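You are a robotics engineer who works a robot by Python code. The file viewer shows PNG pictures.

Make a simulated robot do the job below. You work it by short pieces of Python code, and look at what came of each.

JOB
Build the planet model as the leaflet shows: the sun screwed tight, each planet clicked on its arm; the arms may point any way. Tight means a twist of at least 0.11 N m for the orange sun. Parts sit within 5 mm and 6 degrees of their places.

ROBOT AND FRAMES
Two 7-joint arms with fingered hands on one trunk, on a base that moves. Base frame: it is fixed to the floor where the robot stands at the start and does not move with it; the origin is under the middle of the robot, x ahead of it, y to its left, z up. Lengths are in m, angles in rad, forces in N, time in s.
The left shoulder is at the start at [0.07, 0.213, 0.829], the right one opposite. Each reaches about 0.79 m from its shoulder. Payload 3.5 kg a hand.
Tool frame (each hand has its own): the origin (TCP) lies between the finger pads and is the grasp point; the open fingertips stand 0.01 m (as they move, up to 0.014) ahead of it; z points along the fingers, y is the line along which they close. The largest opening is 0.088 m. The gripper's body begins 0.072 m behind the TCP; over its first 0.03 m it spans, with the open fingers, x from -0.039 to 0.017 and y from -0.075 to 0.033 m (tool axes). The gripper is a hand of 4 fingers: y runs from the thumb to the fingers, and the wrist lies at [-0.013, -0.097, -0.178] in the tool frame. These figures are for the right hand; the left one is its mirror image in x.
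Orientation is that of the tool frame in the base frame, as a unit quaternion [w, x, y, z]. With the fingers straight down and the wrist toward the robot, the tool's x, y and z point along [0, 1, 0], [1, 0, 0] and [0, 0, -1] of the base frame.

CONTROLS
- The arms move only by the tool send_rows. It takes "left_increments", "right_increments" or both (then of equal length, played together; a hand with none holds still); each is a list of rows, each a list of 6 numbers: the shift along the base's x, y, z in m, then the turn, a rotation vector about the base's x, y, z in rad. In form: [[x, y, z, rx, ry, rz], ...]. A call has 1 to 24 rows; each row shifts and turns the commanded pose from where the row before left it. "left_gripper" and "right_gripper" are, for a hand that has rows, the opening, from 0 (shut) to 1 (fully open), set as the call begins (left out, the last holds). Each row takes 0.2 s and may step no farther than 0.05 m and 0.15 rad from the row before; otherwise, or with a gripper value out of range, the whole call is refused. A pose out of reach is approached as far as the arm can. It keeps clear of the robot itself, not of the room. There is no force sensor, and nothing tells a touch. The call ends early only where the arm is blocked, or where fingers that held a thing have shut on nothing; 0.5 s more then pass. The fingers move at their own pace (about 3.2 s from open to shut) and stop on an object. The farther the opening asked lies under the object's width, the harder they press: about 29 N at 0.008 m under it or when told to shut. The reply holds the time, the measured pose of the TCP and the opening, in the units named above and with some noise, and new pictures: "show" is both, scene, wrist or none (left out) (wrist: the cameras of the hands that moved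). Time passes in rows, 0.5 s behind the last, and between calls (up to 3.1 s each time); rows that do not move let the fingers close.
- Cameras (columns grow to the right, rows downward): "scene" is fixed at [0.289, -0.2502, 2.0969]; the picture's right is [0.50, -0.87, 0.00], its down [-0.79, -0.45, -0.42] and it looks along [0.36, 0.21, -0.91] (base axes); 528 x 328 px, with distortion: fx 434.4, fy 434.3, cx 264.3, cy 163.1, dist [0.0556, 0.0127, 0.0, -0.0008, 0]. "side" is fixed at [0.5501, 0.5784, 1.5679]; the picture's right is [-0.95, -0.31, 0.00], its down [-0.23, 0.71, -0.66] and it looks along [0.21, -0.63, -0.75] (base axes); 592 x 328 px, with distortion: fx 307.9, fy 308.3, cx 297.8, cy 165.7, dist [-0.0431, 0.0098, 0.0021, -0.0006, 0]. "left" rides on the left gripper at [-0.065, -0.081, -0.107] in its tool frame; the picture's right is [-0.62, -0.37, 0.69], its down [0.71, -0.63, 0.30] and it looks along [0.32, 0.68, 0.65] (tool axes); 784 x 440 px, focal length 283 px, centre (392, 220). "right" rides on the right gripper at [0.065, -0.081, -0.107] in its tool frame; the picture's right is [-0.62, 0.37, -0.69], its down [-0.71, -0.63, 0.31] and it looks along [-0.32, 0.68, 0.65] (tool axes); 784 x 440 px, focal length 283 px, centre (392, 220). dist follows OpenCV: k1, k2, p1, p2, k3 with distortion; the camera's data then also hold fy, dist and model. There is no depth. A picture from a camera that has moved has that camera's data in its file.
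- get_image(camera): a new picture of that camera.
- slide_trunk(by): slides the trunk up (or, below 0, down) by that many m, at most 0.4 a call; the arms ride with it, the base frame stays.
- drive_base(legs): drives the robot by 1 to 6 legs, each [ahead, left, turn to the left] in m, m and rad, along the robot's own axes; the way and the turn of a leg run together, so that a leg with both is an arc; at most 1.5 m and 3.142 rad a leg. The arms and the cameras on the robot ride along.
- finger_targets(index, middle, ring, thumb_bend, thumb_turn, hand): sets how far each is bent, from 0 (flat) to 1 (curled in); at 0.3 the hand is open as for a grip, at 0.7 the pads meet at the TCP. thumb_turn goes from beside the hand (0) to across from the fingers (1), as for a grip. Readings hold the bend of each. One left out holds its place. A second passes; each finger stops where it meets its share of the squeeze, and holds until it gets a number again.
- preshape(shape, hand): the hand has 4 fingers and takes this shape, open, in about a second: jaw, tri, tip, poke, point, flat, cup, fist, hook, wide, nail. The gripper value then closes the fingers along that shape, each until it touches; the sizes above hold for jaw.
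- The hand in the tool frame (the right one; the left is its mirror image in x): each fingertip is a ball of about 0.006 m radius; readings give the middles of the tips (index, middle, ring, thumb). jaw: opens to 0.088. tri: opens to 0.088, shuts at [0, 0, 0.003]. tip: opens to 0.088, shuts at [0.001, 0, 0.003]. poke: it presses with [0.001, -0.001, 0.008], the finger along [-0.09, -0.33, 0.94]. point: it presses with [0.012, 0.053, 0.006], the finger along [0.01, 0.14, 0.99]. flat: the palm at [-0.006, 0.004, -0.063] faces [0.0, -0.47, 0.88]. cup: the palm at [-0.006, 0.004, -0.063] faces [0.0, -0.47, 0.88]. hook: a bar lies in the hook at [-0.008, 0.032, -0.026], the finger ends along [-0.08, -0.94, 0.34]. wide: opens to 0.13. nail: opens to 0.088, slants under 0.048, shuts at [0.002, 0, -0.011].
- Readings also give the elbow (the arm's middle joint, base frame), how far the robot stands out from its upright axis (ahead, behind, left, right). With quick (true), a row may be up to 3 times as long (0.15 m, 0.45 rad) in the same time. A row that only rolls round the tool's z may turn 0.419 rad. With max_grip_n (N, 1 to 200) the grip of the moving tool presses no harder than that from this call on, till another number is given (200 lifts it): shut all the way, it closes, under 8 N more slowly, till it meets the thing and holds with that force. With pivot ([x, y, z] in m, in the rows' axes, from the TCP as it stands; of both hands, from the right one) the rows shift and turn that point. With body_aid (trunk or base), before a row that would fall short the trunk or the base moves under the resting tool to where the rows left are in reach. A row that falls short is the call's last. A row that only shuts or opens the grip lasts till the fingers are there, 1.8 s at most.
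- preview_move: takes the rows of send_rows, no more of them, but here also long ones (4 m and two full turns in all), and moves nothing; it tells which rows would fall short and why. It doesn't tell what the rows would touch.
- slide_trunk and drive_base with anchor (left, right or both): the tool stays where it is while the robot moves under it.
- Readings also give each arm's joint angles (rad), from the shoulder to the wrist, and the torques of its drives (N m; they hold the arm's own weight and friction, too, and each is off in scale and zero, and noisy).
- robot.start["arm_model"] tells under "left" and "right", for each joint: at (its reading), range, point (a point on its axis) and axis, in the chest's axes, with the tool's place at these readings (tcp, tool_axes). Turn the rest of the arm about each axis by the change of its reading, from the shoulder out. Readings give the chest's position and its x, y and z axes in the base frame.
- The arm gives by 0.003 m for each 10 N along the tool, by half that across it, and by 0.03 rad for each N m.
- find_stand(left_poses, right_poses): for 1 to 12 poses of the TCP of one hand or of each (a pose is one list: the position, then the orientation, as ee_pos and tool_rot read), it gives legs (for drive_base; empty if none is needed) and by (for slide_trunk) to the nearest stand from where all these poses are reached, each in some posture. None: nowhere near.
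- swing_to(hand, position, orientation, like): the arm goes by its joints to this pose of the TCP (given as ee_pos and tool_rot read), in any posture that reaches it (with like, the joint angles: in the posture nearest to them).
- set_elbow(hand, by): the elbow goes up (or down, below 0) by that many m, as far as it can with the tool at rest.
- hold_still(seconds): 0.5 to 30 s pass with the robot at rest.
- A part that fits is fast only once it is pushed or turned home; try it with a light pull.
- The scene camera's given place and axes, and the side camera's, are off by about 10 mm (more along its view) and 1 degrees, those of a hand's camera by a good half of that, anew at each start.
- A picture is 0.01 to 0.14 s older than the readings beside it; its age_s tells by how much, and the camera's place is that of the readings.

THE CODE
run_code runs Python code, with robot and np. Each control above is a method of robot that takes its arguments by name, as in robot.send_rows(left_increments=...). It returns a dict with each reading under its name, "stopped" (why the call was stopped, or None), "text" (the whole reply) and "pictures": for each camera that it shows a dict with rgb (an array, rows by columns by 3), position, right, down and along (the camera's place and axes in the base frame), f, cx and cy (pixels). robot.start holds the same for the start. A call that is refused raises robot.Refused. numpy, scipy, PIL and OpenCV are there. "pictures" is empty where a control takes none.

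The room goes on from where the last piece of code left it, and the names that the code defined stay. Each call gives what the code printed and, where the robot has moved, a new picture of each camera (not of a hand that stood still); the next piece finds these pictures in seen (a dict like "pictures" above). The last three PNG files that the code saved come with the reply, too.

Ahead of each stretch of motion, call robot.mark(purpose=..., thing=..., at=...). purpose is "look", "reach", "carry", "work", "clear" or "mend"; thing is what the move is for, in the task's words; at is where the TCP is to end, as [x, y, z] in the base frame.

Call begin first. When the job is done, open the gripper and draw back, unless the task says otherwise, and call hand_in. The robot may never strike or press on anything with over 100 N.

Request:
begin()

```text
The code runs in /workdir/runs/start0.
t: 0.0
left_ee_pos: [0.4643, 0.2239, 1.1073]
left_tool_rot: [0.0, 0.708, 0.706, 0.0]
left_opening: 0.0877
left_shape: jaw
left_bend: [0.3, 0.3, 0.3, 0.3, 0.97]
left_fingertips: [[-0.0052, 0.0493, 0.0018], [0.0094, 0.0509, 0.0032], [0.0233, 0.0495, 0.0], [0.0004, -0.05, 0.0013]]
left_joint angles: [2.916, -0.04, 0.091, 0.726, 1.005, -1.518, -0.916]
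left_joint torques: [8.55, -0.12, -0.39, -4.78, -0.45, 0.22, 0.02]
left_elbow: [0.1635, 0.2019, 1.1111]
right_ee_pos: [0.489, -0.2964, 1.0955]
right_tool_rot: [-0.001, 0.707, 0.707, -0.001]
right_opening: 0.0875
right_shape: jaw
right_bend: [0.3, 0.3, 0.3, 0.3, 0.97]
right_fingertips: [[0.0051, 0.0492, 0.0018], [-0.0093, 0.0498, 0.0031], [-0.0234, 0.0499, 0.0002], [0.0004, -0.0502, 0.0012]]
right_joint angles: [2.899, 0.185, -0.239, 0.752, -0.712, -1.461, 0.417]
right_joint torques: [11.18, -2.85, 0.84, -5.9, 0.34, 0.57, 0.0]
right_elbow: [0.1673, -0.2748, 1.1022]
trunk travel left (down, up): [-0.392, 0.448]
robot x, y, heading: [0.0013, 0.0002, 0.005]
stands out: [0.552, 0.265, 0.287, 0.385]
chest position: [0.0005, 0.0001, 0.829]
chest axes: [[1.0, 0.0, -0.0024], [0.0, 1.0, 0.0005], [0.0024, -0.0005, 1.0]]
at 0 s; pictures: scene, right, left, side
```

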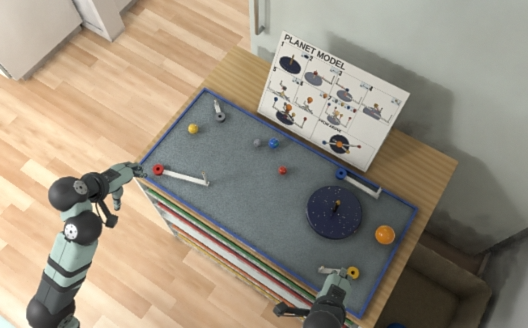

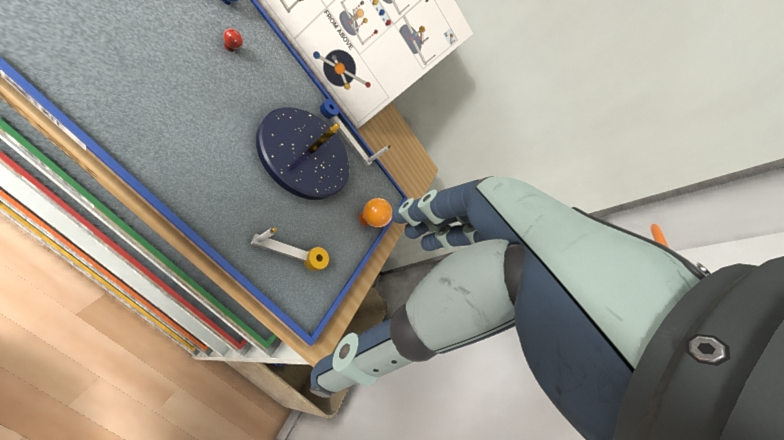

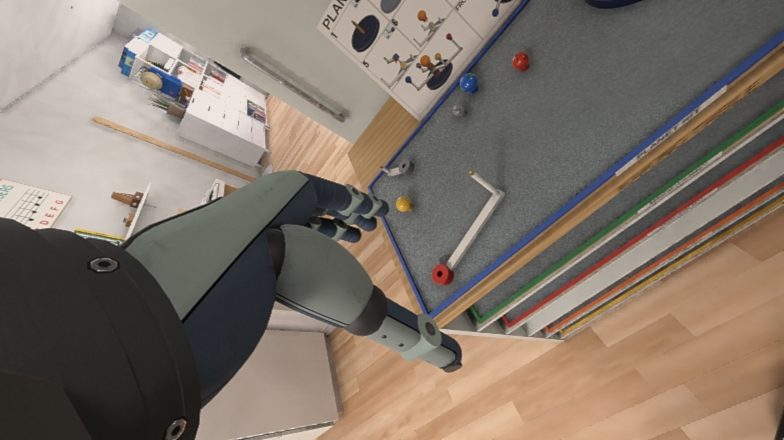

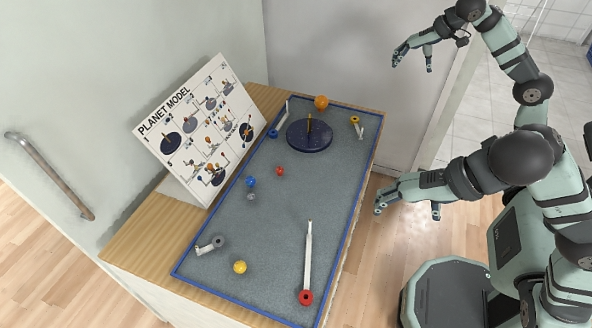

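```python
from PIL import Image
import cv2, json
print(robot.start.keys())
P=robot.start['pictures']
for k,v in P.items():
    print(k,{a:(b if a!='rgb' else b.shape) for a,b in v.items()})
print(robot.start['arm_model'])
def crop(img,box,s,name):
    im=Image.fromarray(img).crop(box); im=im.resize((int(im.width*s),int(im.height*s)),Image.LANCZOS); im.save(name)
crop(P['scene']['rgb'],(250,20,420,190),6,'a.png')
crop(P['side']['rgb'],(120,40,290,220),6,'b.png')
crop(P['right']['rgb'],(230,0,490,150),4,'c.png')
```

```text
dict_keys(['stopped', 'text', 't', 'left_ee_pos', 'left_tool_rot', 'left_opening', 'left_shape', 'left_bend', 'left_fingertips', 'left_joint angles', 'left_joint torques', 'left_elbow', 'right_ee_pos', 'right_tool_rot', 'right_opening', 'right_shape', 'right_bend', 'right_fingertips', 'right_joint angles', 'right_joint torques', 'right_elbow', 'trunk travel left (down, up)', 'robot x, y, heading', 'stands out', 'chest position', 'chest axes', 'pictures', 'arm_model'])
scene {'position': array([ 0.289 , -0.2502,  2.0969]), 'right': array([ 0.4985, -0.8669,  0.    ]), 'down': array([-0.787 , -0.4526, -0.4192]), 'along': array([ 0.3634,  0.209 , -0.9079]), 'f': 434.4, 'cx': 264.3, 'cy': 163.1, 'fy': 434.3, 'dist': array([ 0.0556,  0.0127,  0.    , -0.0008,  0.    ]), 'model': 'radial', 'age_s': 0.056, 'rgb': (328, 528, 3)}
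right {'position': array([ 0.4071, -0.2295,  1.2005]), 'right': array([ 0.3691, -0.62  ,  0.6925]), 'down': array([-0.6299, -0.7147, -0.3041]), 'along': array([ 0.6833, -0.324 , -0.6542]), 'f': 282.8, 'cx': 392.0, 'cy': 220.0, 'age_s': 0.032, 'rgb': (440, 784, 3)}
left {'position': array([0.3834, 0.1578, 1.2129]), 'right': array([-0.3697, -0.6192, -0.6927]), 'down': array([-0.6287,  0.7157, -0.3042]), 'along': array([ 0.6842,  0.323 , -0.654 ]), 'f': 282.8, 'cx': 392.0, 'cy': 220.0, 'age_s': 0.039, 'rgb': (440, 784, 3)}
side {'position': array([0.5501, 0.5784, 1.5679]), 'right': array([-0.9505, -0.3107,  0.    ]), 'down': array([-0.2322,  0.7104, -0.6644]), 'along': array([ 0.2064, -0.6316, -0.7473]), 'f': 307.9, 'cx': 297.8, 'cy': 165.7, 'fy': 308.3, 'dist': array([-0.0431,  0.0098,  0.0021, -0.0006,  0.    ]), 'model': 'radial', 'age_s': 0.081, 'rgb': (328, 592, 3)}
{'left': {'at': [2.91732, -0.03962, 0.09058, 0.72676, 1.00496, -1.51913, -0.91595], 'range': [[-1.15192, 2.96706], [-0.40143, 2.56563], [-2.56563, 2.56563], [0.03491, 2.51327], [-1.46608, 1.46608], [-2.00713, 2.00713], [-3.00197, 3.00197]], 'point': [[0.068, 0.1458, 0.0003], [0.068, 0.2133, 0.0002], [0.0875, 0.2098, 0.0865], [0.161, 0.1991, 0.2814], [0.3236, 0.1806, 0.4336], [0.3609, 0.2378, 0.4572], [0.3942, 0.2378, 0.4134]], 'axis': [[0.0, -1.0, 0.0005], [-0.9755, 0.0001, 0.2201], [-0.22, 0.0391, -0.9747], [0.0969, 0.9951, 0.018], [-0.5793, 0.0417, 0.8141], [0.6313, -0.6089, 0.4804], [-0.6052, 0.0007, 0.7961]], 'slides': [False, False, False, False, False, False, False], 'tcp': [0.4585, 0.2251, 0.2798], 'tool_axes': [[0.0003, 1.0, -0.0006], [1.0, -0.0003, 0.0042], [0.0042, -0.0006, -1.0]]}, 'right': {'at': [2.89829, 0.18448, -0.23876, 0.75224, -0.7114, -1.46084, 0.41626], 'range': [[-1.15192, 2.96706], [-0.40143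, 2.56563], [-2.56563, 2.56563], [0.03491, 2.51327], [-1.46608, 1.46608], [-2.00713, 2.00713], [-3.00197, 3.00197]], 'point': [[0.068, -0.145, 0.0004], [0.068, -0.2125, 0.0004], [0.0888, -0.2287, 0.0849], [0.1642, -0.2732, 0.2742], [0.3283, -0.3368, 0.4119], [0.3855, -0.3077, 0.4453], [0.4188, -0.3077, 0.4015]], 'axis': [[0.0, -1.0, 0.0005], [0.9711, -0.0001, -0.2385], [0.2345, -0.1831, 0.9547], [0.2722, 0.9552, 0.1163], [0.5212, -0.0448, -0.8522], [0.3219, -0.9145, 0.2449], [0.6048, -0.0004, -0.7963]], 'slides': [False, False, False, False, False, False, False], 'tcp': [0.4831, -0.2952, 0.2679], 'tool_axes': [[0.0001, 1.0, -0.0004], [1.0, -0.0001, 0.0038], [0.0038, -0.0004, -1.0]]}}
at 0 s; pictures: a.png, b.png, c.png
```

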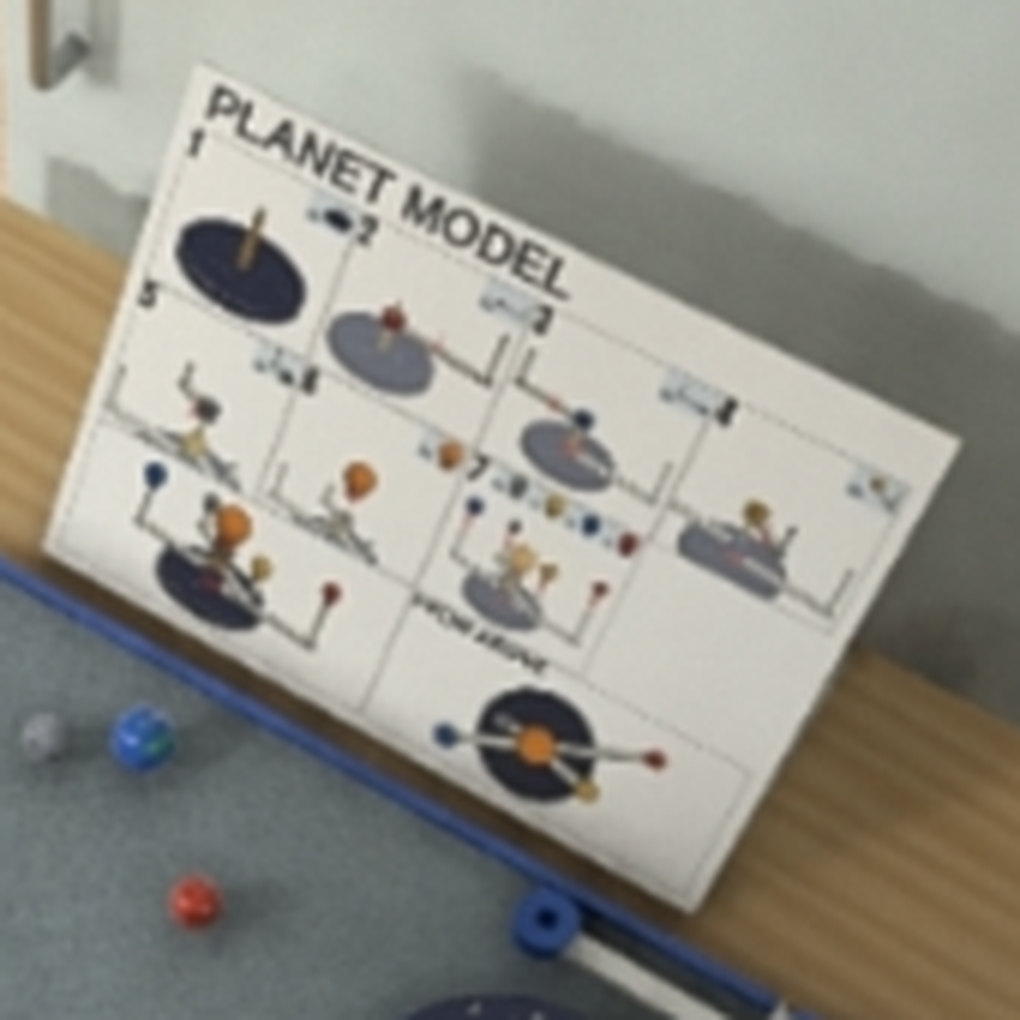

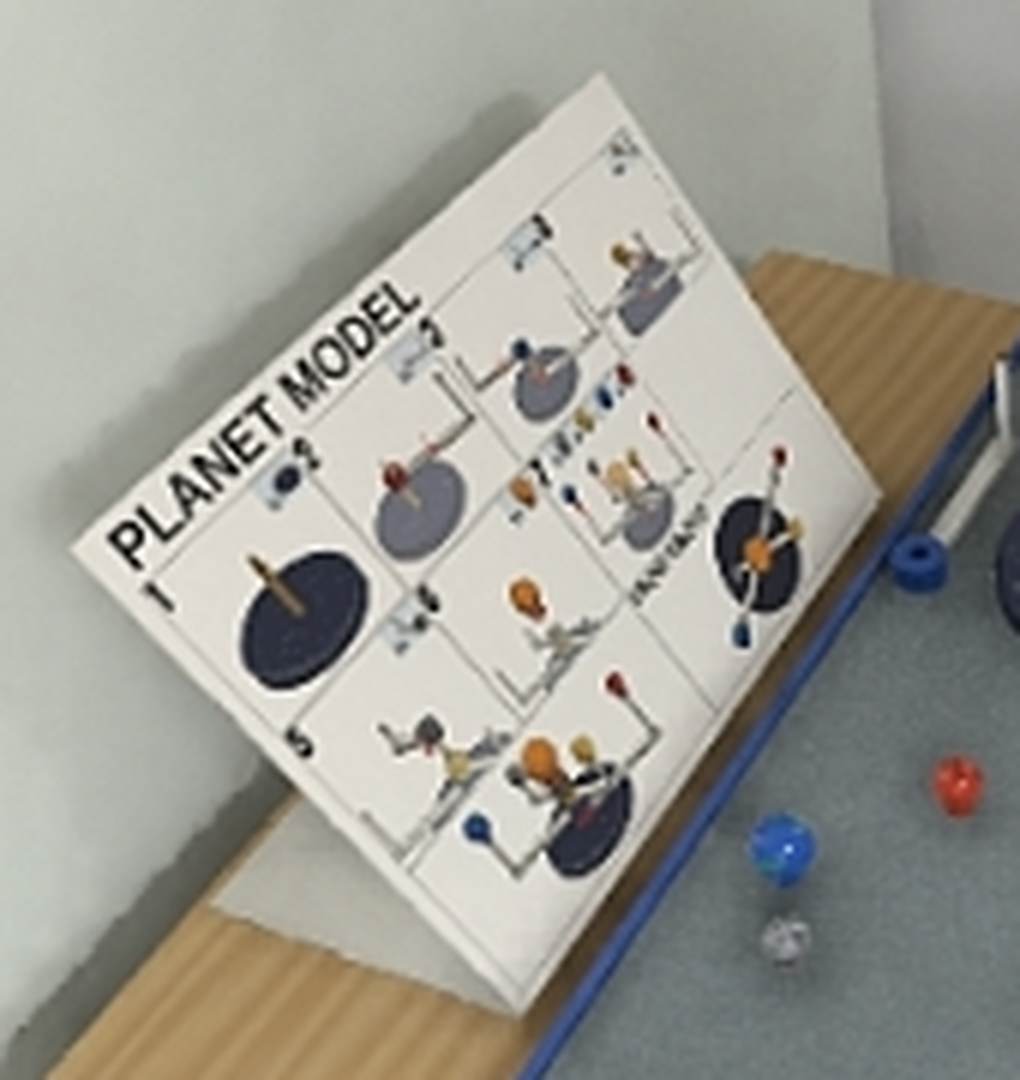

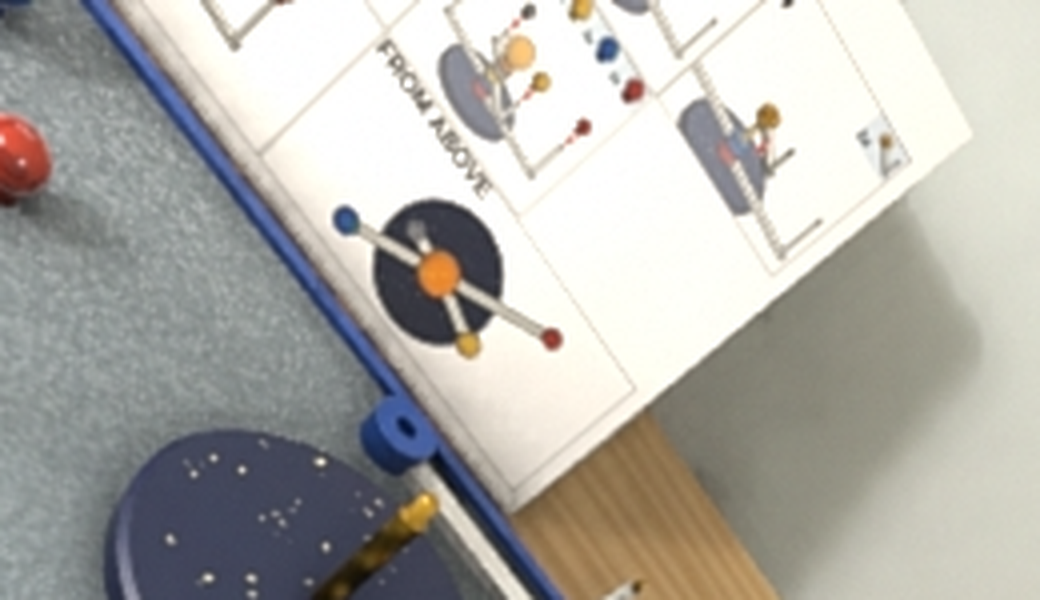

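```python
def avg(cam,n=6):
    ims=[];
    for i in range(n):
        r=robot.get_image(camera=cam); p=r['pictures'][cam]; ims.append(p['rgb'].astype(np.float32))
    p=dict(p); p['rgb']=np.clip(np.mean(ims,0)+.5,0,255).astype(np.uint8); p['rd']={k:v for k,v in r.items() if k!='pictures'}
    return p
S0={c:avg(c) for c in ['scene','side','left','right']}
print(S0['left']['rd'])
crop(S0['right']['rgb'],(200,10,440,290),4,'a.png')
crop(S0['left']['rgb'],(340,0,580,300),4,'b.png')
crop(S0['side']['rgb'],(170,80,400,320),4.5,'c.png')
```

```text
{'stopped': None, 'text': 'taken', 'taken': ''}
at 0 s; pictures: a.png, b.png, c.png
```

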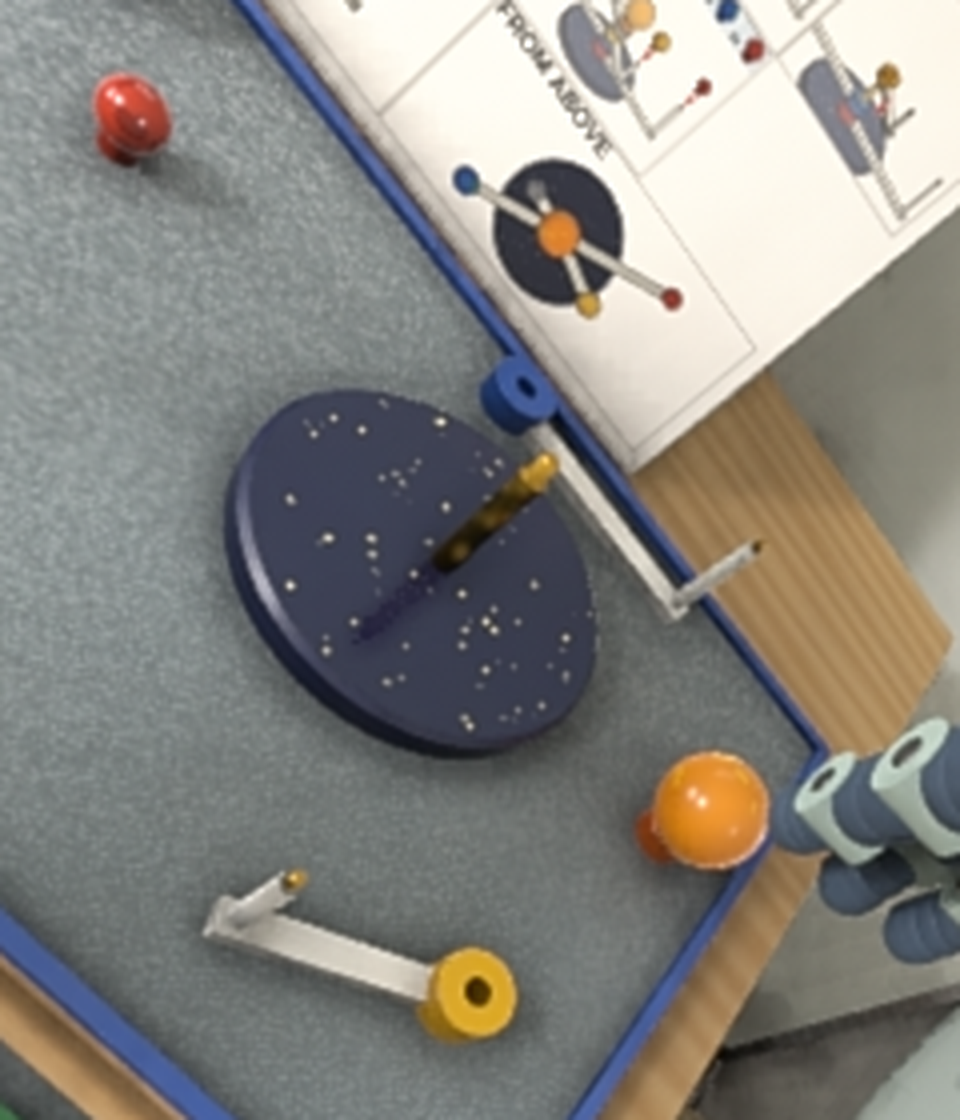

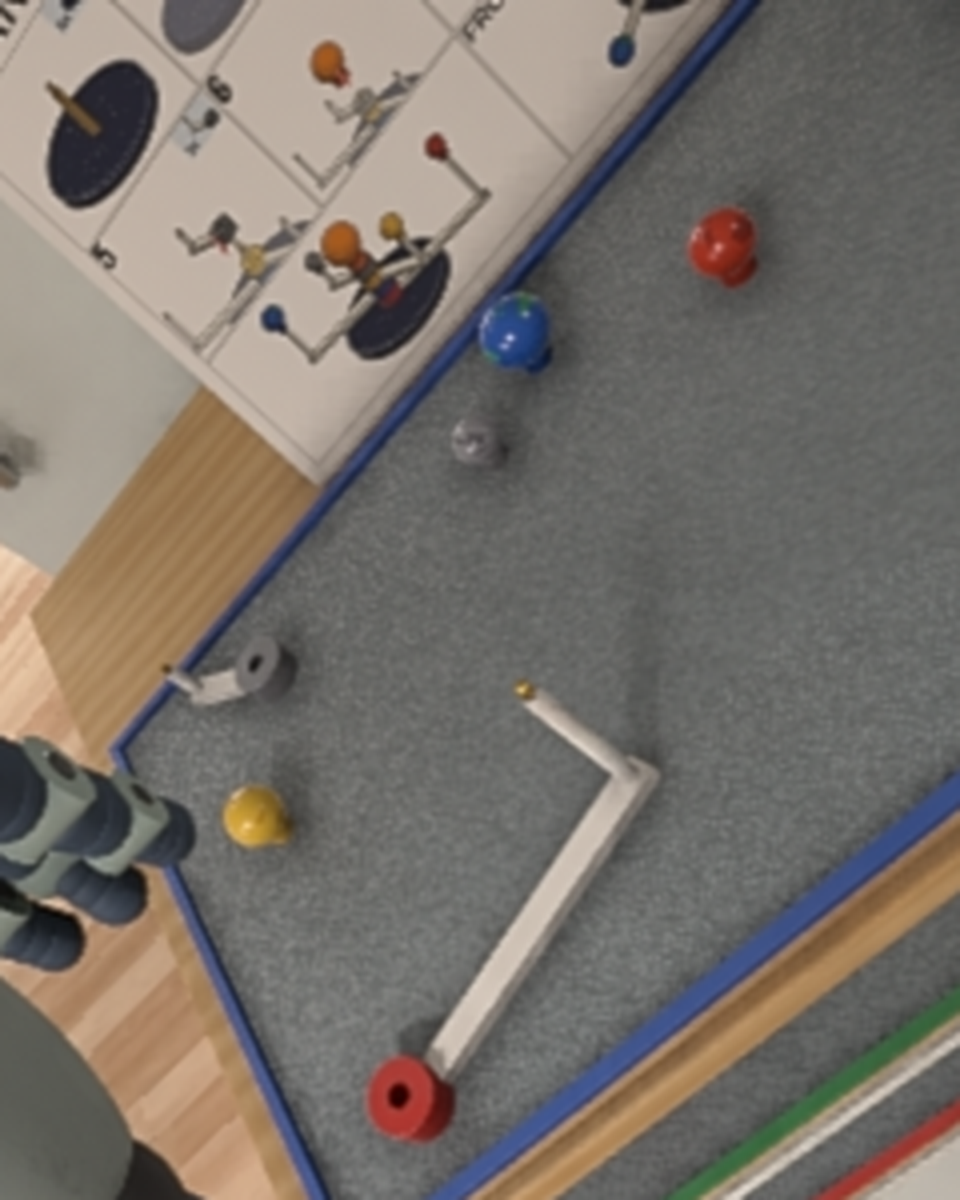

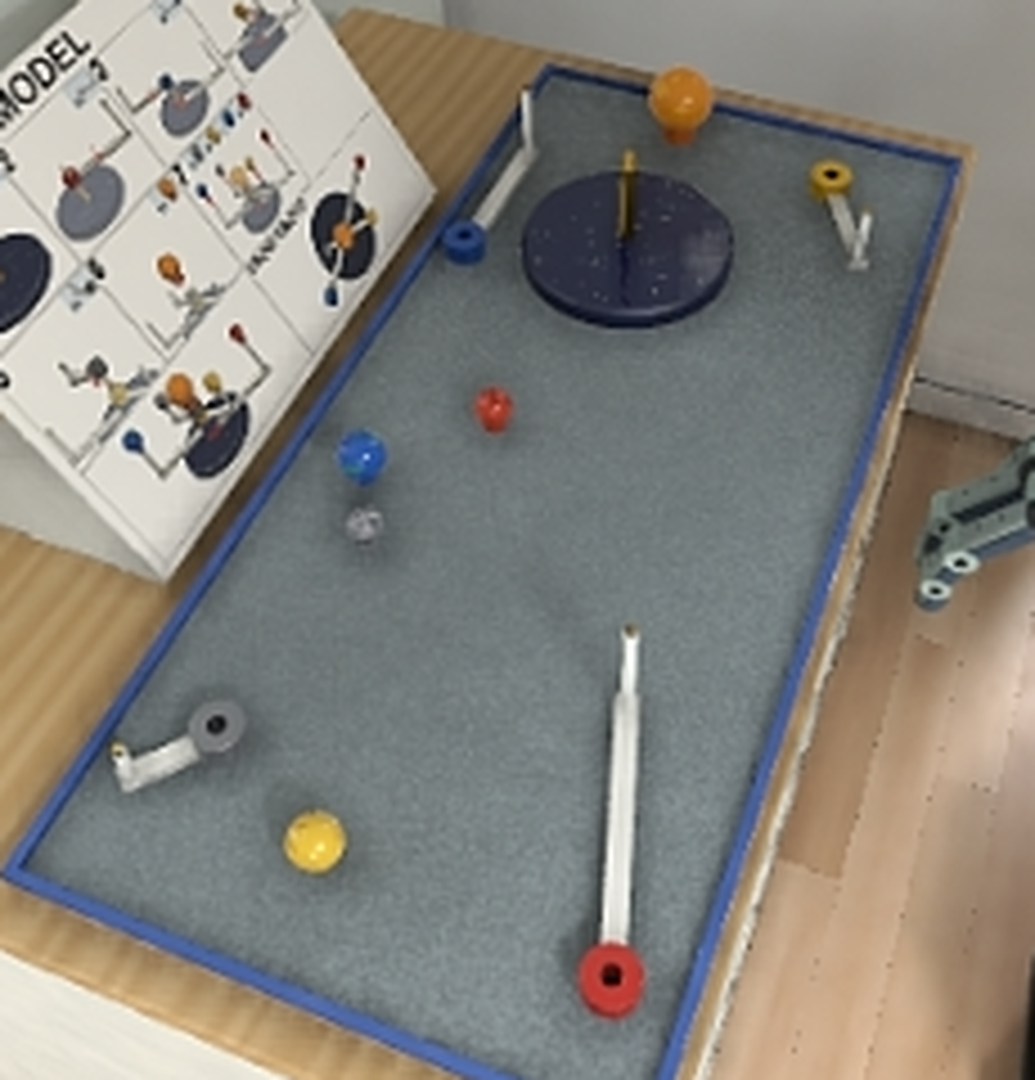

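```python
crop(S0['scene']['rgb'],(130,80,300,210),6,'a.png')
crop(S0['scene']['rgb'],(270,150,440,328),6,'b.png')
crop(S0['side']['rgb'],(260,85,390,160),8,'c.png')
```

```text
at 0 s; pictures: a.png, b.png, c.png
```

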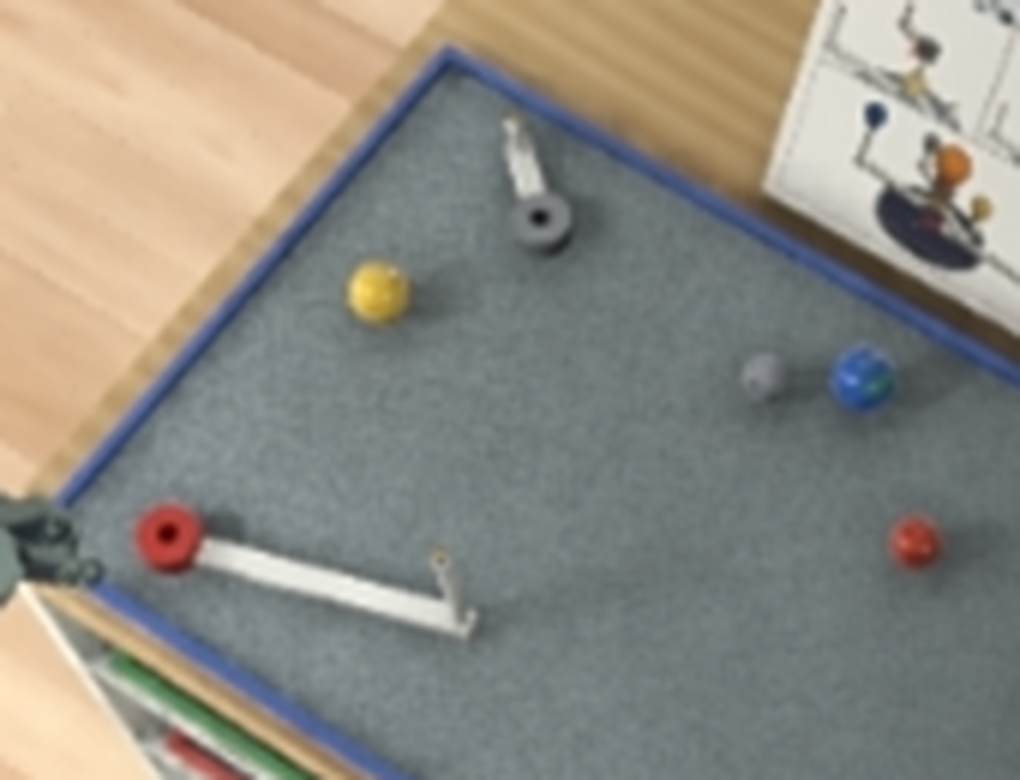

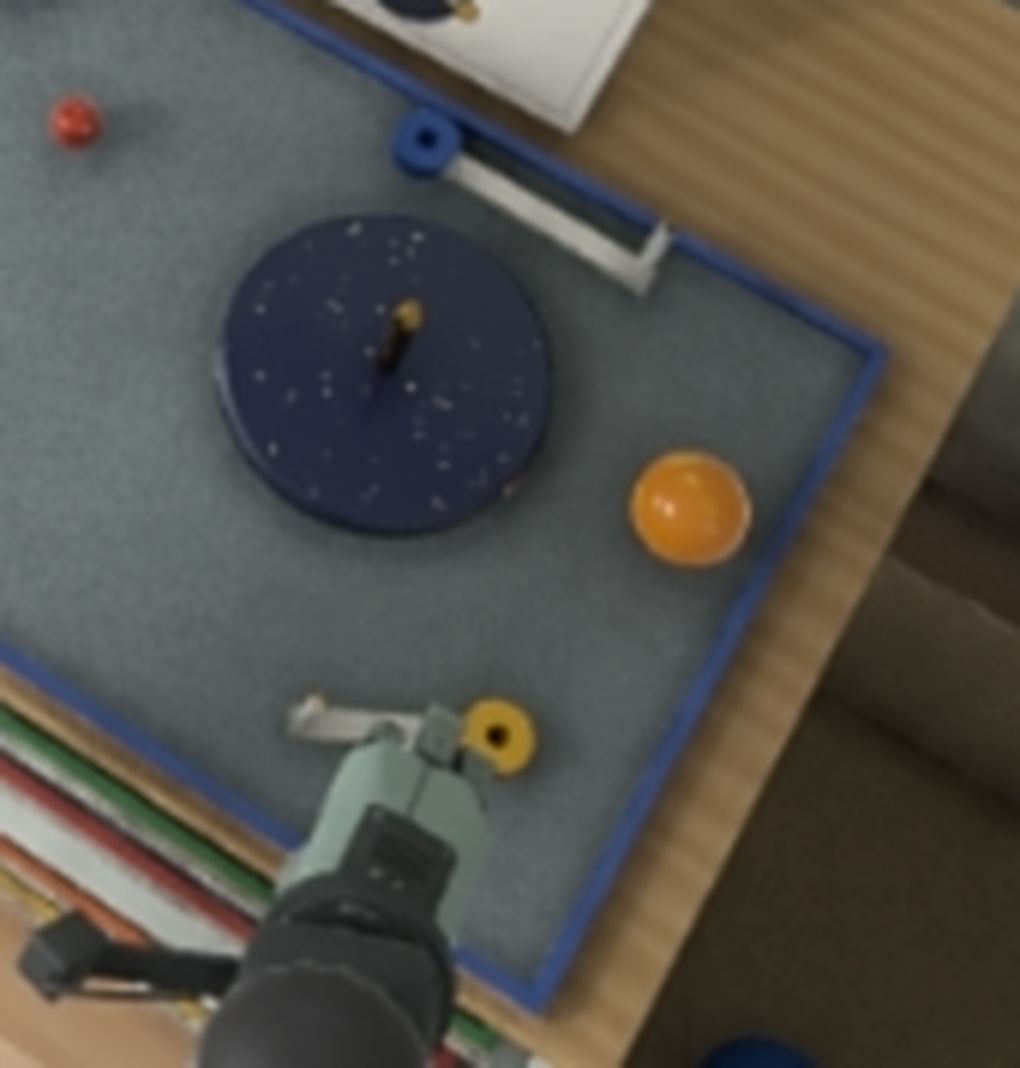

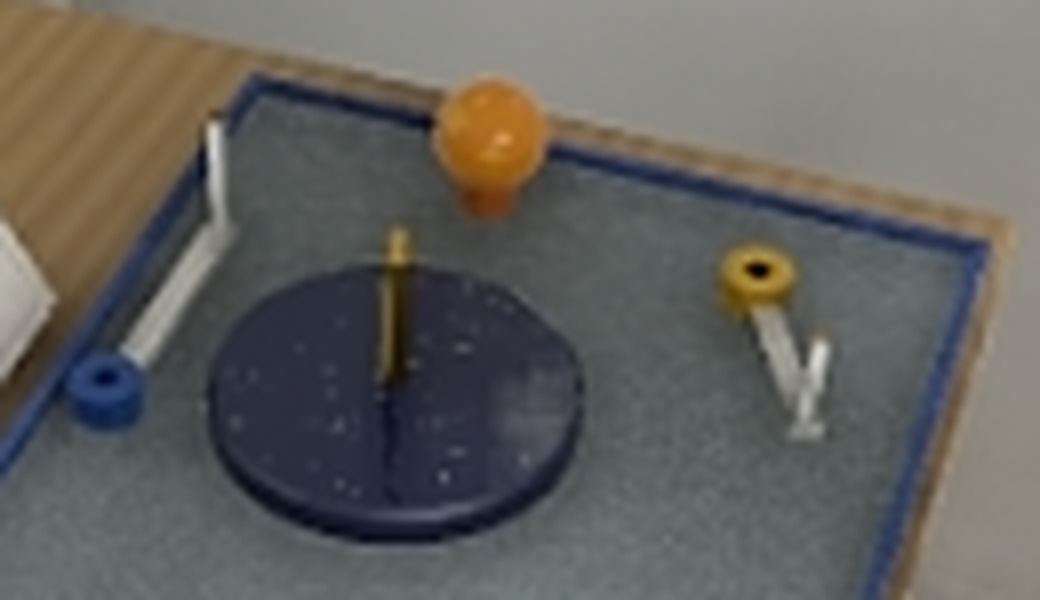

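```python
from scipy.spatial.transform import Rotation as Rot
from scipy.optimize import least_squares
np.set_printoptions(precision=4,suppress=True,linewidth=150)
def camR(p):
    M=np.array([p['right'],p['down'],p['along']]).T
    u,s,vt=np.linalg.svd(M); return u@vt
def proj(p,X,d=None):
    R=camR(p); t=np.array(p['position'],float)
    if d is not None:
        t=t+R@d[:3]; R=R@Rot.from_rotvec(d[3:6]).as_matrix()
    Y=(np.atleast_2d(X)-t)@R
    x=Y[:,0]/Y[:,2]; y=Y[:,1]/Y[:,2]
    if 'dist' in p:
        k1,k2,p1,p2,k3=p['dist']; r2=x*x+y*y; k=1+k1*r2+k2*r2**2+k3*r2**3
        x,y=x*k+2*p1*x*y+p2*(r2+2*x*x), y*k+p1*(r2+2*y*y)+2*p2*x*y
    o=np.c_[p['f']*x+p['cx'],p.get('fy',p['f'])*y+p['cy']]
    return o if np.ndim(X)>1 else o[0]
def ray(p,uv,d=None):
    R=camR(p); t=np.array(p['position'],float)
    if d is not None:
        t=t+R@d[:3]; R=R@Rot.from_rotvec(d[3:6]).as_matrix()
    K=np.array([[p['f'],0,p['cx']],[0,p.get('fy',p['f']),p['cy']],[0,0,1]])
    xy=cv2.undistortPoints(np.array([[uv]],float),K,np.array(p.get('dist',np.zeros(5)),float))[0,0]
    v=R@np.r_[xy,1]; return t,v/np.linalg.norm(v)
def onz(p,uv,z,d=None):
    t,v=ray(p,uv,d); return t+v*(z-t[2])/v[2]
def Q2R(q): return Rot.from_quat([q[1],q[2],q[3],q[0]]).as_matrix()
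def R2Q(R):
    q=Rot.from_matrix(R).as_quat(); return [q[3],q[0],q[1],q[2]]
def cv(o,s,D): return {k:(o[0]+v[0]/s,o[1]+v[1]/s) for k,v in D.items()}
obs={}
obs['right']=cv((200,10),4,dict(rp=(132,113),bh=(526,386),post=(548,461),bpin=(757,546),sun=(712,811),yh=(477,991),ypin=(298,878),c_fr=(826,748),postb=(445,560),lf_r=(634,472),lsun=(559,234),lblue=(466,180)))
obs['left']=cv((340,0),4,dict(rp=(723,243),bp=(515,331),gp=(473,441),gh=(256,664),gpin=(166,669),yp=(253,816),rpin=(523,689),rh=(399,1096),c_fl=(113,749),lf_l=(320,486),lblue=(622,50),lsun2=(341,243)))
obs['side']=cv((170,80),4.5,dict(rp=(494,408),bp=(362,455),gp=(364,524),rpin=(630,630),gh=(216,725),gpin=(117,750),yp=(315,841),rh=(611,975),c_fl=(8,873),lf_l=(165,582),lf_r=(437,190),lsun=(344,236),lblue=(331,296),lsun2=(179,388)))
obs['side'].update(cv((260,85),8,dict(sun=(491,133),post=(399,232),yh=(758,270),bh=(104,376),bpin=(214,114),ypin=(823,332),c_fr=(253,76),c_nr=(987,243),postb=(394,383))))
obs['scene']=cv((130,80),6,dict(rp=(916,542),bp=(863,378),gp=(763,376),gh=(540,218),gpin=(511,122),yp=(379,292),rh=(167,533),rpin=(440,556),c_fl=(448,48),lf_l=(762,190),lsun2=(952,163)))
obs['scene'].update(cv((270,150),6,dict(bh=(427,138),post=(410,311),postb=(386,366),bpin=(668,224),sun=(690,509),yh=(497,736),ypin=(316,702),c_fr=(886,350),c_nr=(540,1010),lf_r=(572,133))))
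names=sorted({k for c in obs for k in obs[c]}); cams=list(obs)
def tri(rs):
    A=sum(np.eye(3)-np.outer(v,v) for t,v in rs); b=sum((np.eye(3)-np.outer(v,v))@t for t,v in rs); return np.linalg.solve(A,b)
X0=np.array([tri([ray(S0[c],obs[c][n]) for c in cams if n in obs[c]]) for n in names])
def res(x):
    D=x[:24].reshape(4,6); X=x[24:].reshape(-1,3); r=[]
    for i,c in enumerate(cams):
        for n,uv in obs[c].items(): r+=list((proj(S0[c],X[names.index(n)],D[i])-uv)/0.4)
        s=np.array([.006,.006,.012,.01,.01,.01])*(1 if c in('scene','side') else .55)
        r+=list(D[i]/s)
    return np.array(r)
sol=least_squares(res,np.r_[np.zeros(24),X0.ravel()])
D=sol.x[:24].reshape(4,6); X=sol.x[24:].reshape(-1,3)
print(cams,D,sol.cost)
for n,a,b in zip(names,X0,X): print(n,a,b)
crop(S0['right']['rgb'],(290,170,520,420),4,'a.png')
crop(S0['left']['rgb'],(270,150,500,400),4,'b.png')
crop(S0['side']['rgb'],(360,20,480,240),5,'c.png')
```

```text
['right', 'left', 'side', 'scene'] [[ 0.0016 -0.      0.0003 -0.0048  0.0062  0.008 ]
 [ 0.0009  0.0029 -0.0068 -0.0062 -0.0051 -0.004 ]
 [-0.003   0.0001  0.0107  0.0019 -0.0003  0.0003]
 [ 0.002  -0.0044  0.0092 -0.0009 -0.0023 -0.0021]] 15.057291608937893
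bh [ 0.8925 -0.1815  0.8174] [ 0.8954 -0.1819  0.8183]
bp [0.8774 0.0523 0.8239] [0.878  0.0543 0.8255]
bpin [ 0.8843 -0.3098  0.8731] [ 0.8871 -0.3103  0.8734]
c_fl [0.9581 0.3775 0.7999] [0.9541 0.3779 0.8053]
c_fr [ 0.9103 -0.4364  0.804 ] [ 0.9125 -0.4361  0.8052]
c_nr [ 0.5254 -0.4221  0.8036] [ 0.5309 -0.4174  0.8059]
gh [0.8805 0.2631 0.8148] [0.8793 0.2645 0.8179]
gp [0.8542 0.1027 0.8188] [0.8546 0.1051 0.8204]
gpin [0.9184 0.3031 0.8339] [0.9167 0.3042 0.8375]
lblue [ 0.9598 -0.0829  0.8207] [ 0.9662 -0.0859  0.8181]
lf_l [0.9718 0.1702 0.7915] [0.9704 0.1721 0.7946]
lf_r [ 0.944 -0.247  0.797] [ 0.9466 -0.2477  0.7982]
lsun [ 0.9696 -0.1284  0.8376] [ 0.9752 -0.1337  0.8364]
lsun2 [1.0022 0.0651 0.8612] [1.0012 0.0678 0.8634]
post [ 0.7668 -0.2189  0.9022] [ 0.7705 -0.2188  0.9016]
postb [ 0.7676 -0.2192  0.818 ] [ 0.7715 -0.2195  0.8191]
rh [0.6144 0.3297 0.8192] [0.6151 0.33   0.8206]
rp [ 0.8048 -0.0167  0.822 ] [ 0.8085 -0.017   0.8211]
rpin [0.652  0.1711 0.8957] [0.6542 0.1722 0.895 ]
sun [ 0.7679 -0.3808  0.84  ] [ 0.771  -0.3807  0.8402]
yh [ 0.6269 -0.3477  0.8179] [ 0.6308 -0.3475  0.8174]
yp [0.7918 0.3125 0.8224] [0.7911 0.3135 0.8253]
ypin [ 0.5877 -0.2651  0.8595] [ 0.5923 -0.2651  0.8588]
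at 0 s; pictures: a.png, b.png, c.png
```

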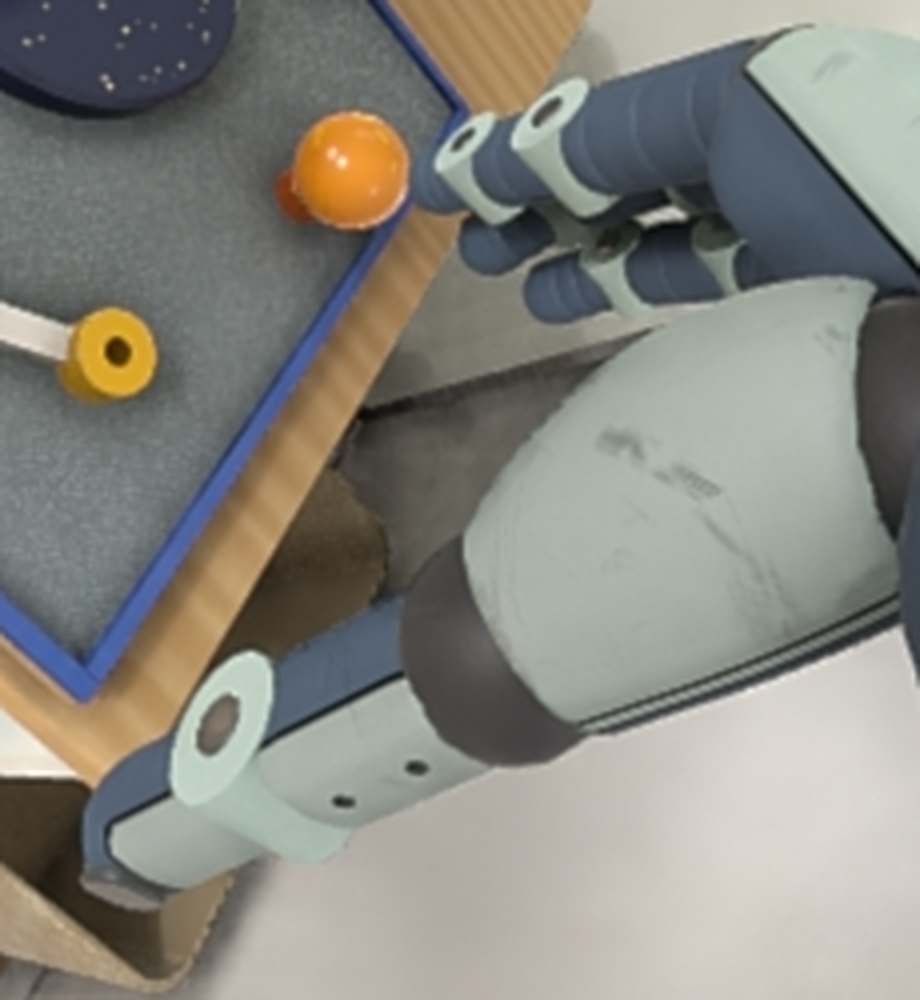

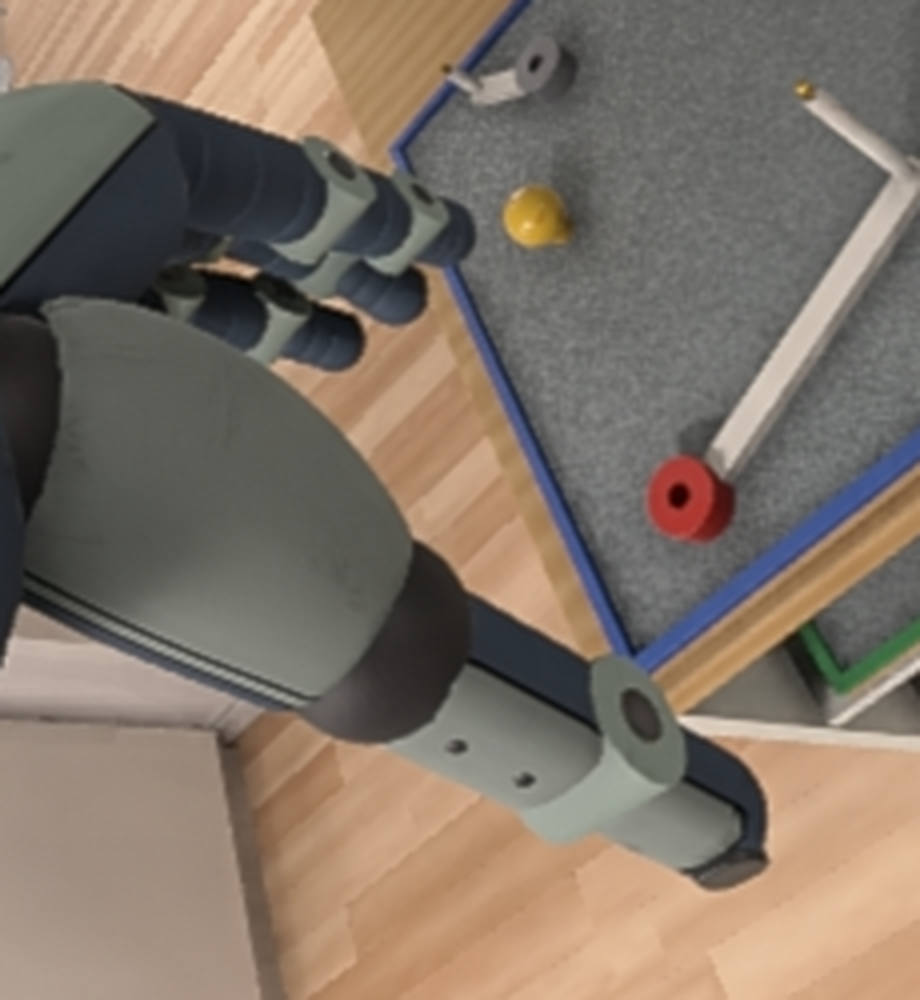

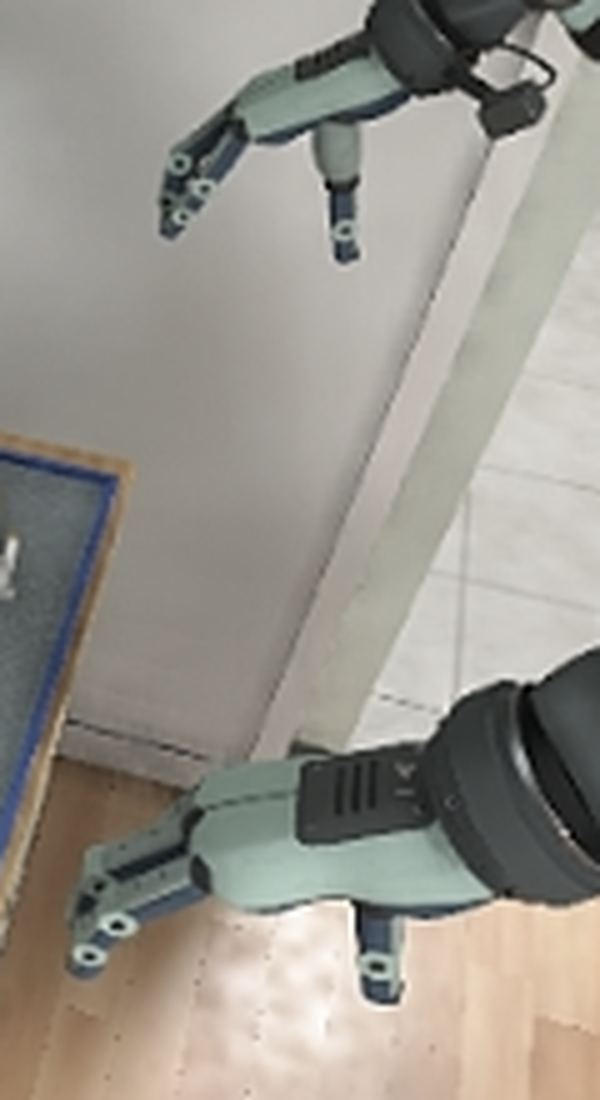

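```python
DC=dict(zip(cams,D)); W=dict(zip(names,X))
crop(S0['side']['rgb'],(300,100,592,328),4,'a.png')
for z in (0,.1,.2,.3): print(z,[onz(S0['side'],uv,z,DC['side']) for uv in [(402,290),(425,261),(455,256),(400,320)]])
AM=robot.start['arm_model']
def fk(h,q,full=False):
    m=AM[h]; R=np.eye(3); t=np.zeros(3); pts=[];axs=[]
    for i in range(7):
        a=np.array(m['axis'][i]); a=a/np.linalg.norm(a); p=np.array(m['point'][i])
        pts.append(R@p+t); axs.append(R@a)
        Ri=Rot.from_rotvec(a*(q[i]-m['at'][i])).as_matrix()
        t=R@(p-Ri@p)+t; R=R@Ri
    T=R@np.array(m['tcp'])+t; Rt=R@np.array(m['tool_axes']).T
    return (T,Rt,np.array(pts),np.array(axs)) if full else (T,Rt)
R0=np.array([[0,1,0],[1,0,0],[0,0,-1.]]).T
def Rz(a): return Rot.from_euler('z',a,degrees=True).as_matrix()
def TR(yaw,pitch=0,roll=0): # pitch about tool x, roll about tool y
    return Rz(yaw)@R0@Rot.from_euler('x',pitch,degrees=True).as_matrix()@Rot.from_euler('y',roll,degrees=True).as_matrix()
def pose(p,R): return list(map(float,p))+list(map(float,R2Q(R)))
print(robot.find_stand(left_poses=[pose([.615,.33,.81],TR(0)),pose([.879,.265,.81],TR(0)),pose([.771,-.219,.83],TR(-45)),pose([.771,-.219,.95],TR(-45))],right_poses=[pose([.895,-.182,.81],TR(10)),pose([.631,-.347,.81],TR(0)),pose([.771,-.219,.96],TR(60)),pose([.771,-.219,.96],TR(-60))]))
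# sizes
for n,c,px in [('sun','right',115/4),('rp','side',39/4.5),('bp','side',49/4.5),('gp','side',38/4.5),('yp','side',60/4.5),('rh','side',65/4.5),('yh','right',84/4),('postb','scene',328/6)]:
    p=S0[c]; dz=(W[n]-p['position'])@p['along']; print(n,px*dz/p['f'])
```

```text
0 [array([ 0.2298, -0.1184,  0.    ]), array([ 0.1268, -0.3127,  0.    ]), array([-0.0294, -0.3921,  0.    ]), array([0.2241, 0.028 , 0.    ])]
0.1 [array([ 0.2506, -0.0741,  0.1   ]), array([ 0.1543, -0.256 ,  0.1   ]), array([ 0.0081, -0.3303,  0.1   ]), array([0.2453, 0.0629, 0.1   ])]
0.2 [array([ 0.2715, -0.0298,  0.2   ]), array([ 0.1817, -0.1992,  0.2   ]), array([ 0.0455, -0.2684,  0.2   ]), array([0.2665, 0.0978, 0.2   ])]
0.3 [array([0.2923, 0.0145, 0.3   ]), array([ 0.2092, -0.1424,  0.3   ]), array([ 0.083 , -0.2066,  0.3   ]), array([0.2878, 0.1328, 0.3   ])]
{'stopped': None, 'text': 'legs: [[0.225, -0.075, 0.0]]\nby: 0.2', 'legs': [[0.225, -0.075, 0.0]], 'by': 0.2, 'pictures': {}}
sun 0.054225830816836795
rp 0.027794355407451163
bp 0.033718871586922376
gp 0.02524249135228732
yp 0.03343263147647349
rh 0.03418909779120958
yh 0.03279618710335328
postb 0.16886804692288448
at 0 s; pictures: scene, side, a.png
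```

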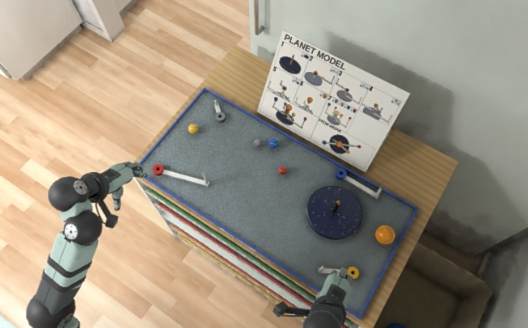

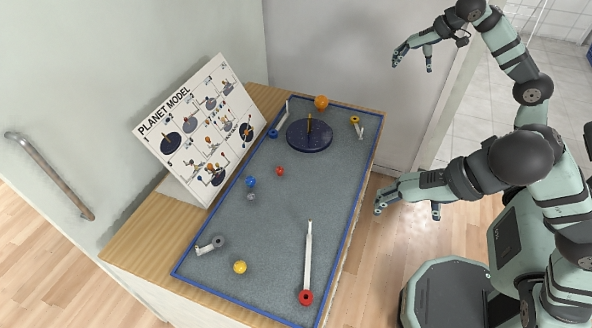

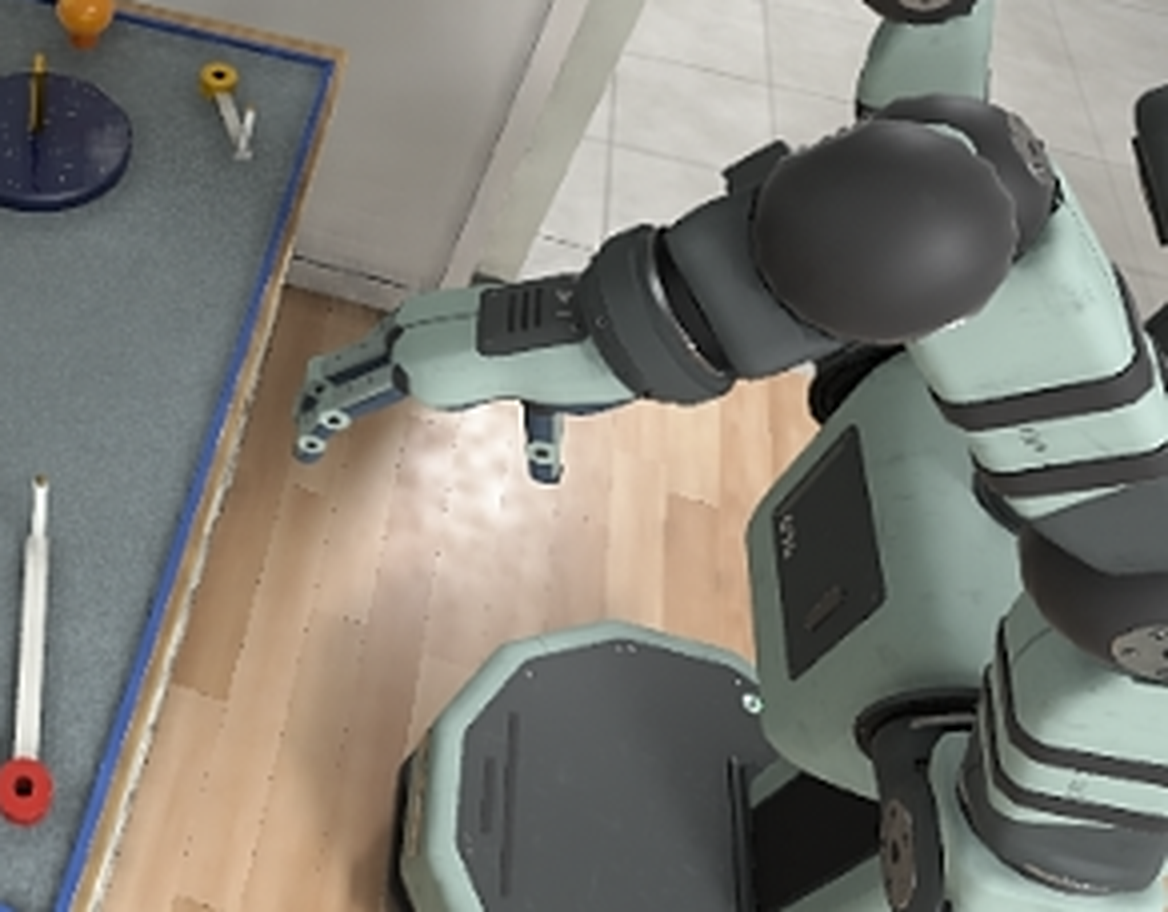

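```python
print([onz(S0['side'],uv,.795,DC['side']) for uv in [(386.25,113.75),(317,325),(321.25,325)]])
print('wall',[onz(S0['side'],uv,0,DC['side']) for uv in [(372,171),(408,177)]])
def ik(h,p,R,q0=None,n=4,seed=0):
    m=AM[h]; lo,hi=np.array(m['range']).T; mid=(lo+hi)/2; best=None
    rng=np.random.default_rng(seed)
    for k in range(n):
        qi=np.array(q0) if (q0 is not None and k==0) else np.clip(np.array(m['at'])*[.7,1,1,1,1,1,1]+rng.normal(0,.6*(k>0),7),lo+.05,hi-.05)
        qi=np.clip(qi,lo+.021,hi-.021)
        def f(q):
            T,Rt=fk(h,q); mg=np.minimum(q-lo,hi-q)
            return np.r_[(T-p)*100,Rot.from_matrix(Rt@R.T).as_rotvec()*20,0.3*np.maximum(0,.5-mg)]
        s=least_squares(f,qi,bounds=(lo+.02,hi-.02),max_nfev=30)
        e=np.linalg.norm(s.fun[:6]); mg=np.minimum(s.x-lo,hi-s.x).min()
        if best is None or s.cost<best[0]: best=(s.cost,e,mg,s.x)
        if e<.02 and mg>.25: break
    return best[1:]
import time
t0=time.time()
for ch in ([.22,-.08,1.05],[.22,-.08,1.15]):
    ch=np.array(ch); print('chest',ch)
    for h,n,p,yaws in [('left','rh',[.615,.33,.81],[-30,14,50]),('left','gh',[.879,.265,.81],[-40,0,30]),('left','post',[.771,-.219,.83],[-90,-60,-30,0]),('left','posthi',[.771,-.219,.95],[-90,-60,-30,0]),
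                   ('right','bh',[.895,-.182,.81],[-20,0,30,60]),('right','yh',[.631,-.347,.81],[-30,25,70]),('right','sun',[.771,-.219,.93],[-90,-60,-30,0,60,90,120])]:
        print(h,n,[(y,)+tuple(np.round(ik(h,np.array(p)-ch,TR(y),n=2)[:2],2).tolist()) for y in yaws])
print(time.time()-t0)
```

```text
[array([ 0.5209, -0.4455,  0.795 ]), array([0.5737, 0.3746, 0.795 ]), array([0.5645, 0.3716, 0.795 ])]
wall [array([ 0.5004, -0.8598, -0.    ]), array([ 0.2644, -0.8821,  0.    ])]
chest [ 0.22 -0.08  1.05]
left rh [(-30, 0.01, 0.39), (14, 0.01, 0.28), (50, 0.0, 0.24)]
left gh [(-40, 0.0, 0.72), (0, 0.0, 0.93), (30, 0.0, 0.5)]
left post [(-90, 0.0, 0.21), (-60, 0.0, 0.35), (-30, 0.0, 0.26), (0, 0.01, 0.02)]
left posthi [(-90, 0.0, 0.21), (-60, 0.0, 0.32), (-30, 0.0, 0.23), (0, 0.38, 0.02)]
right bh [(-20, 0.0, 0.28), (0, 0.0, 0.26), (30, 0.0, 0.39), (60, 0.0, 0.48)]
right yh [(-30, 0.0, 0.09), (25, 0.0, 0.21), (70, 0.0, 0.5)]
right sun [(-90, 0.53, 0.02), (-60, 0.0, 0.2), (-30, 0.0, 0.33), (0, 0.01, 0.33), (60, 0.0, 0.5), (90, 0.0, 0.5), (120, 0.0, 0.51)]
chest [ 0.22 -0.08  1.15]
left rh [(-30, 0.0, 0.65), (14, 0.0, 0.4), (50, 0.0, 0.39)]
left gh [(-40, 0.0, 0.44), (0, 0.0, 0.96), (30, 0.0, 0.67)]
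left post [(-90, 0.0, 0.14), (-60, 0.0, 0.32), (-30, 0.0, 0.26), (0, 0.01, 0.08)]
left posthi [(-90, 0.0, 0.22), (-60, 0.0, 0.35), (-30, 0.0, 0.26), (0, 0.01, 0.02)]
right bh [(-20, 0.01, 0.17), (0, 0.0, 0.31), (30, 0.02, 0.35), (60, 0.06, 0.2)]
right yh [(-30, 0.0, 0.25), (25, 0.0, 0.37), (70, 0.0, 0.5)]
right sun [(-90, 0.01, 0.02), (-60, 0.0, 0.23), (-30, 0.0, 0.37), (0, 0.0, 0.42), (60, 0.0, 0.5), (90, 0.0, 0.5), (120, 0.0, 0.5)]
2.450362205505371
at 0 s; pictures: none, as the robot has not moved
```

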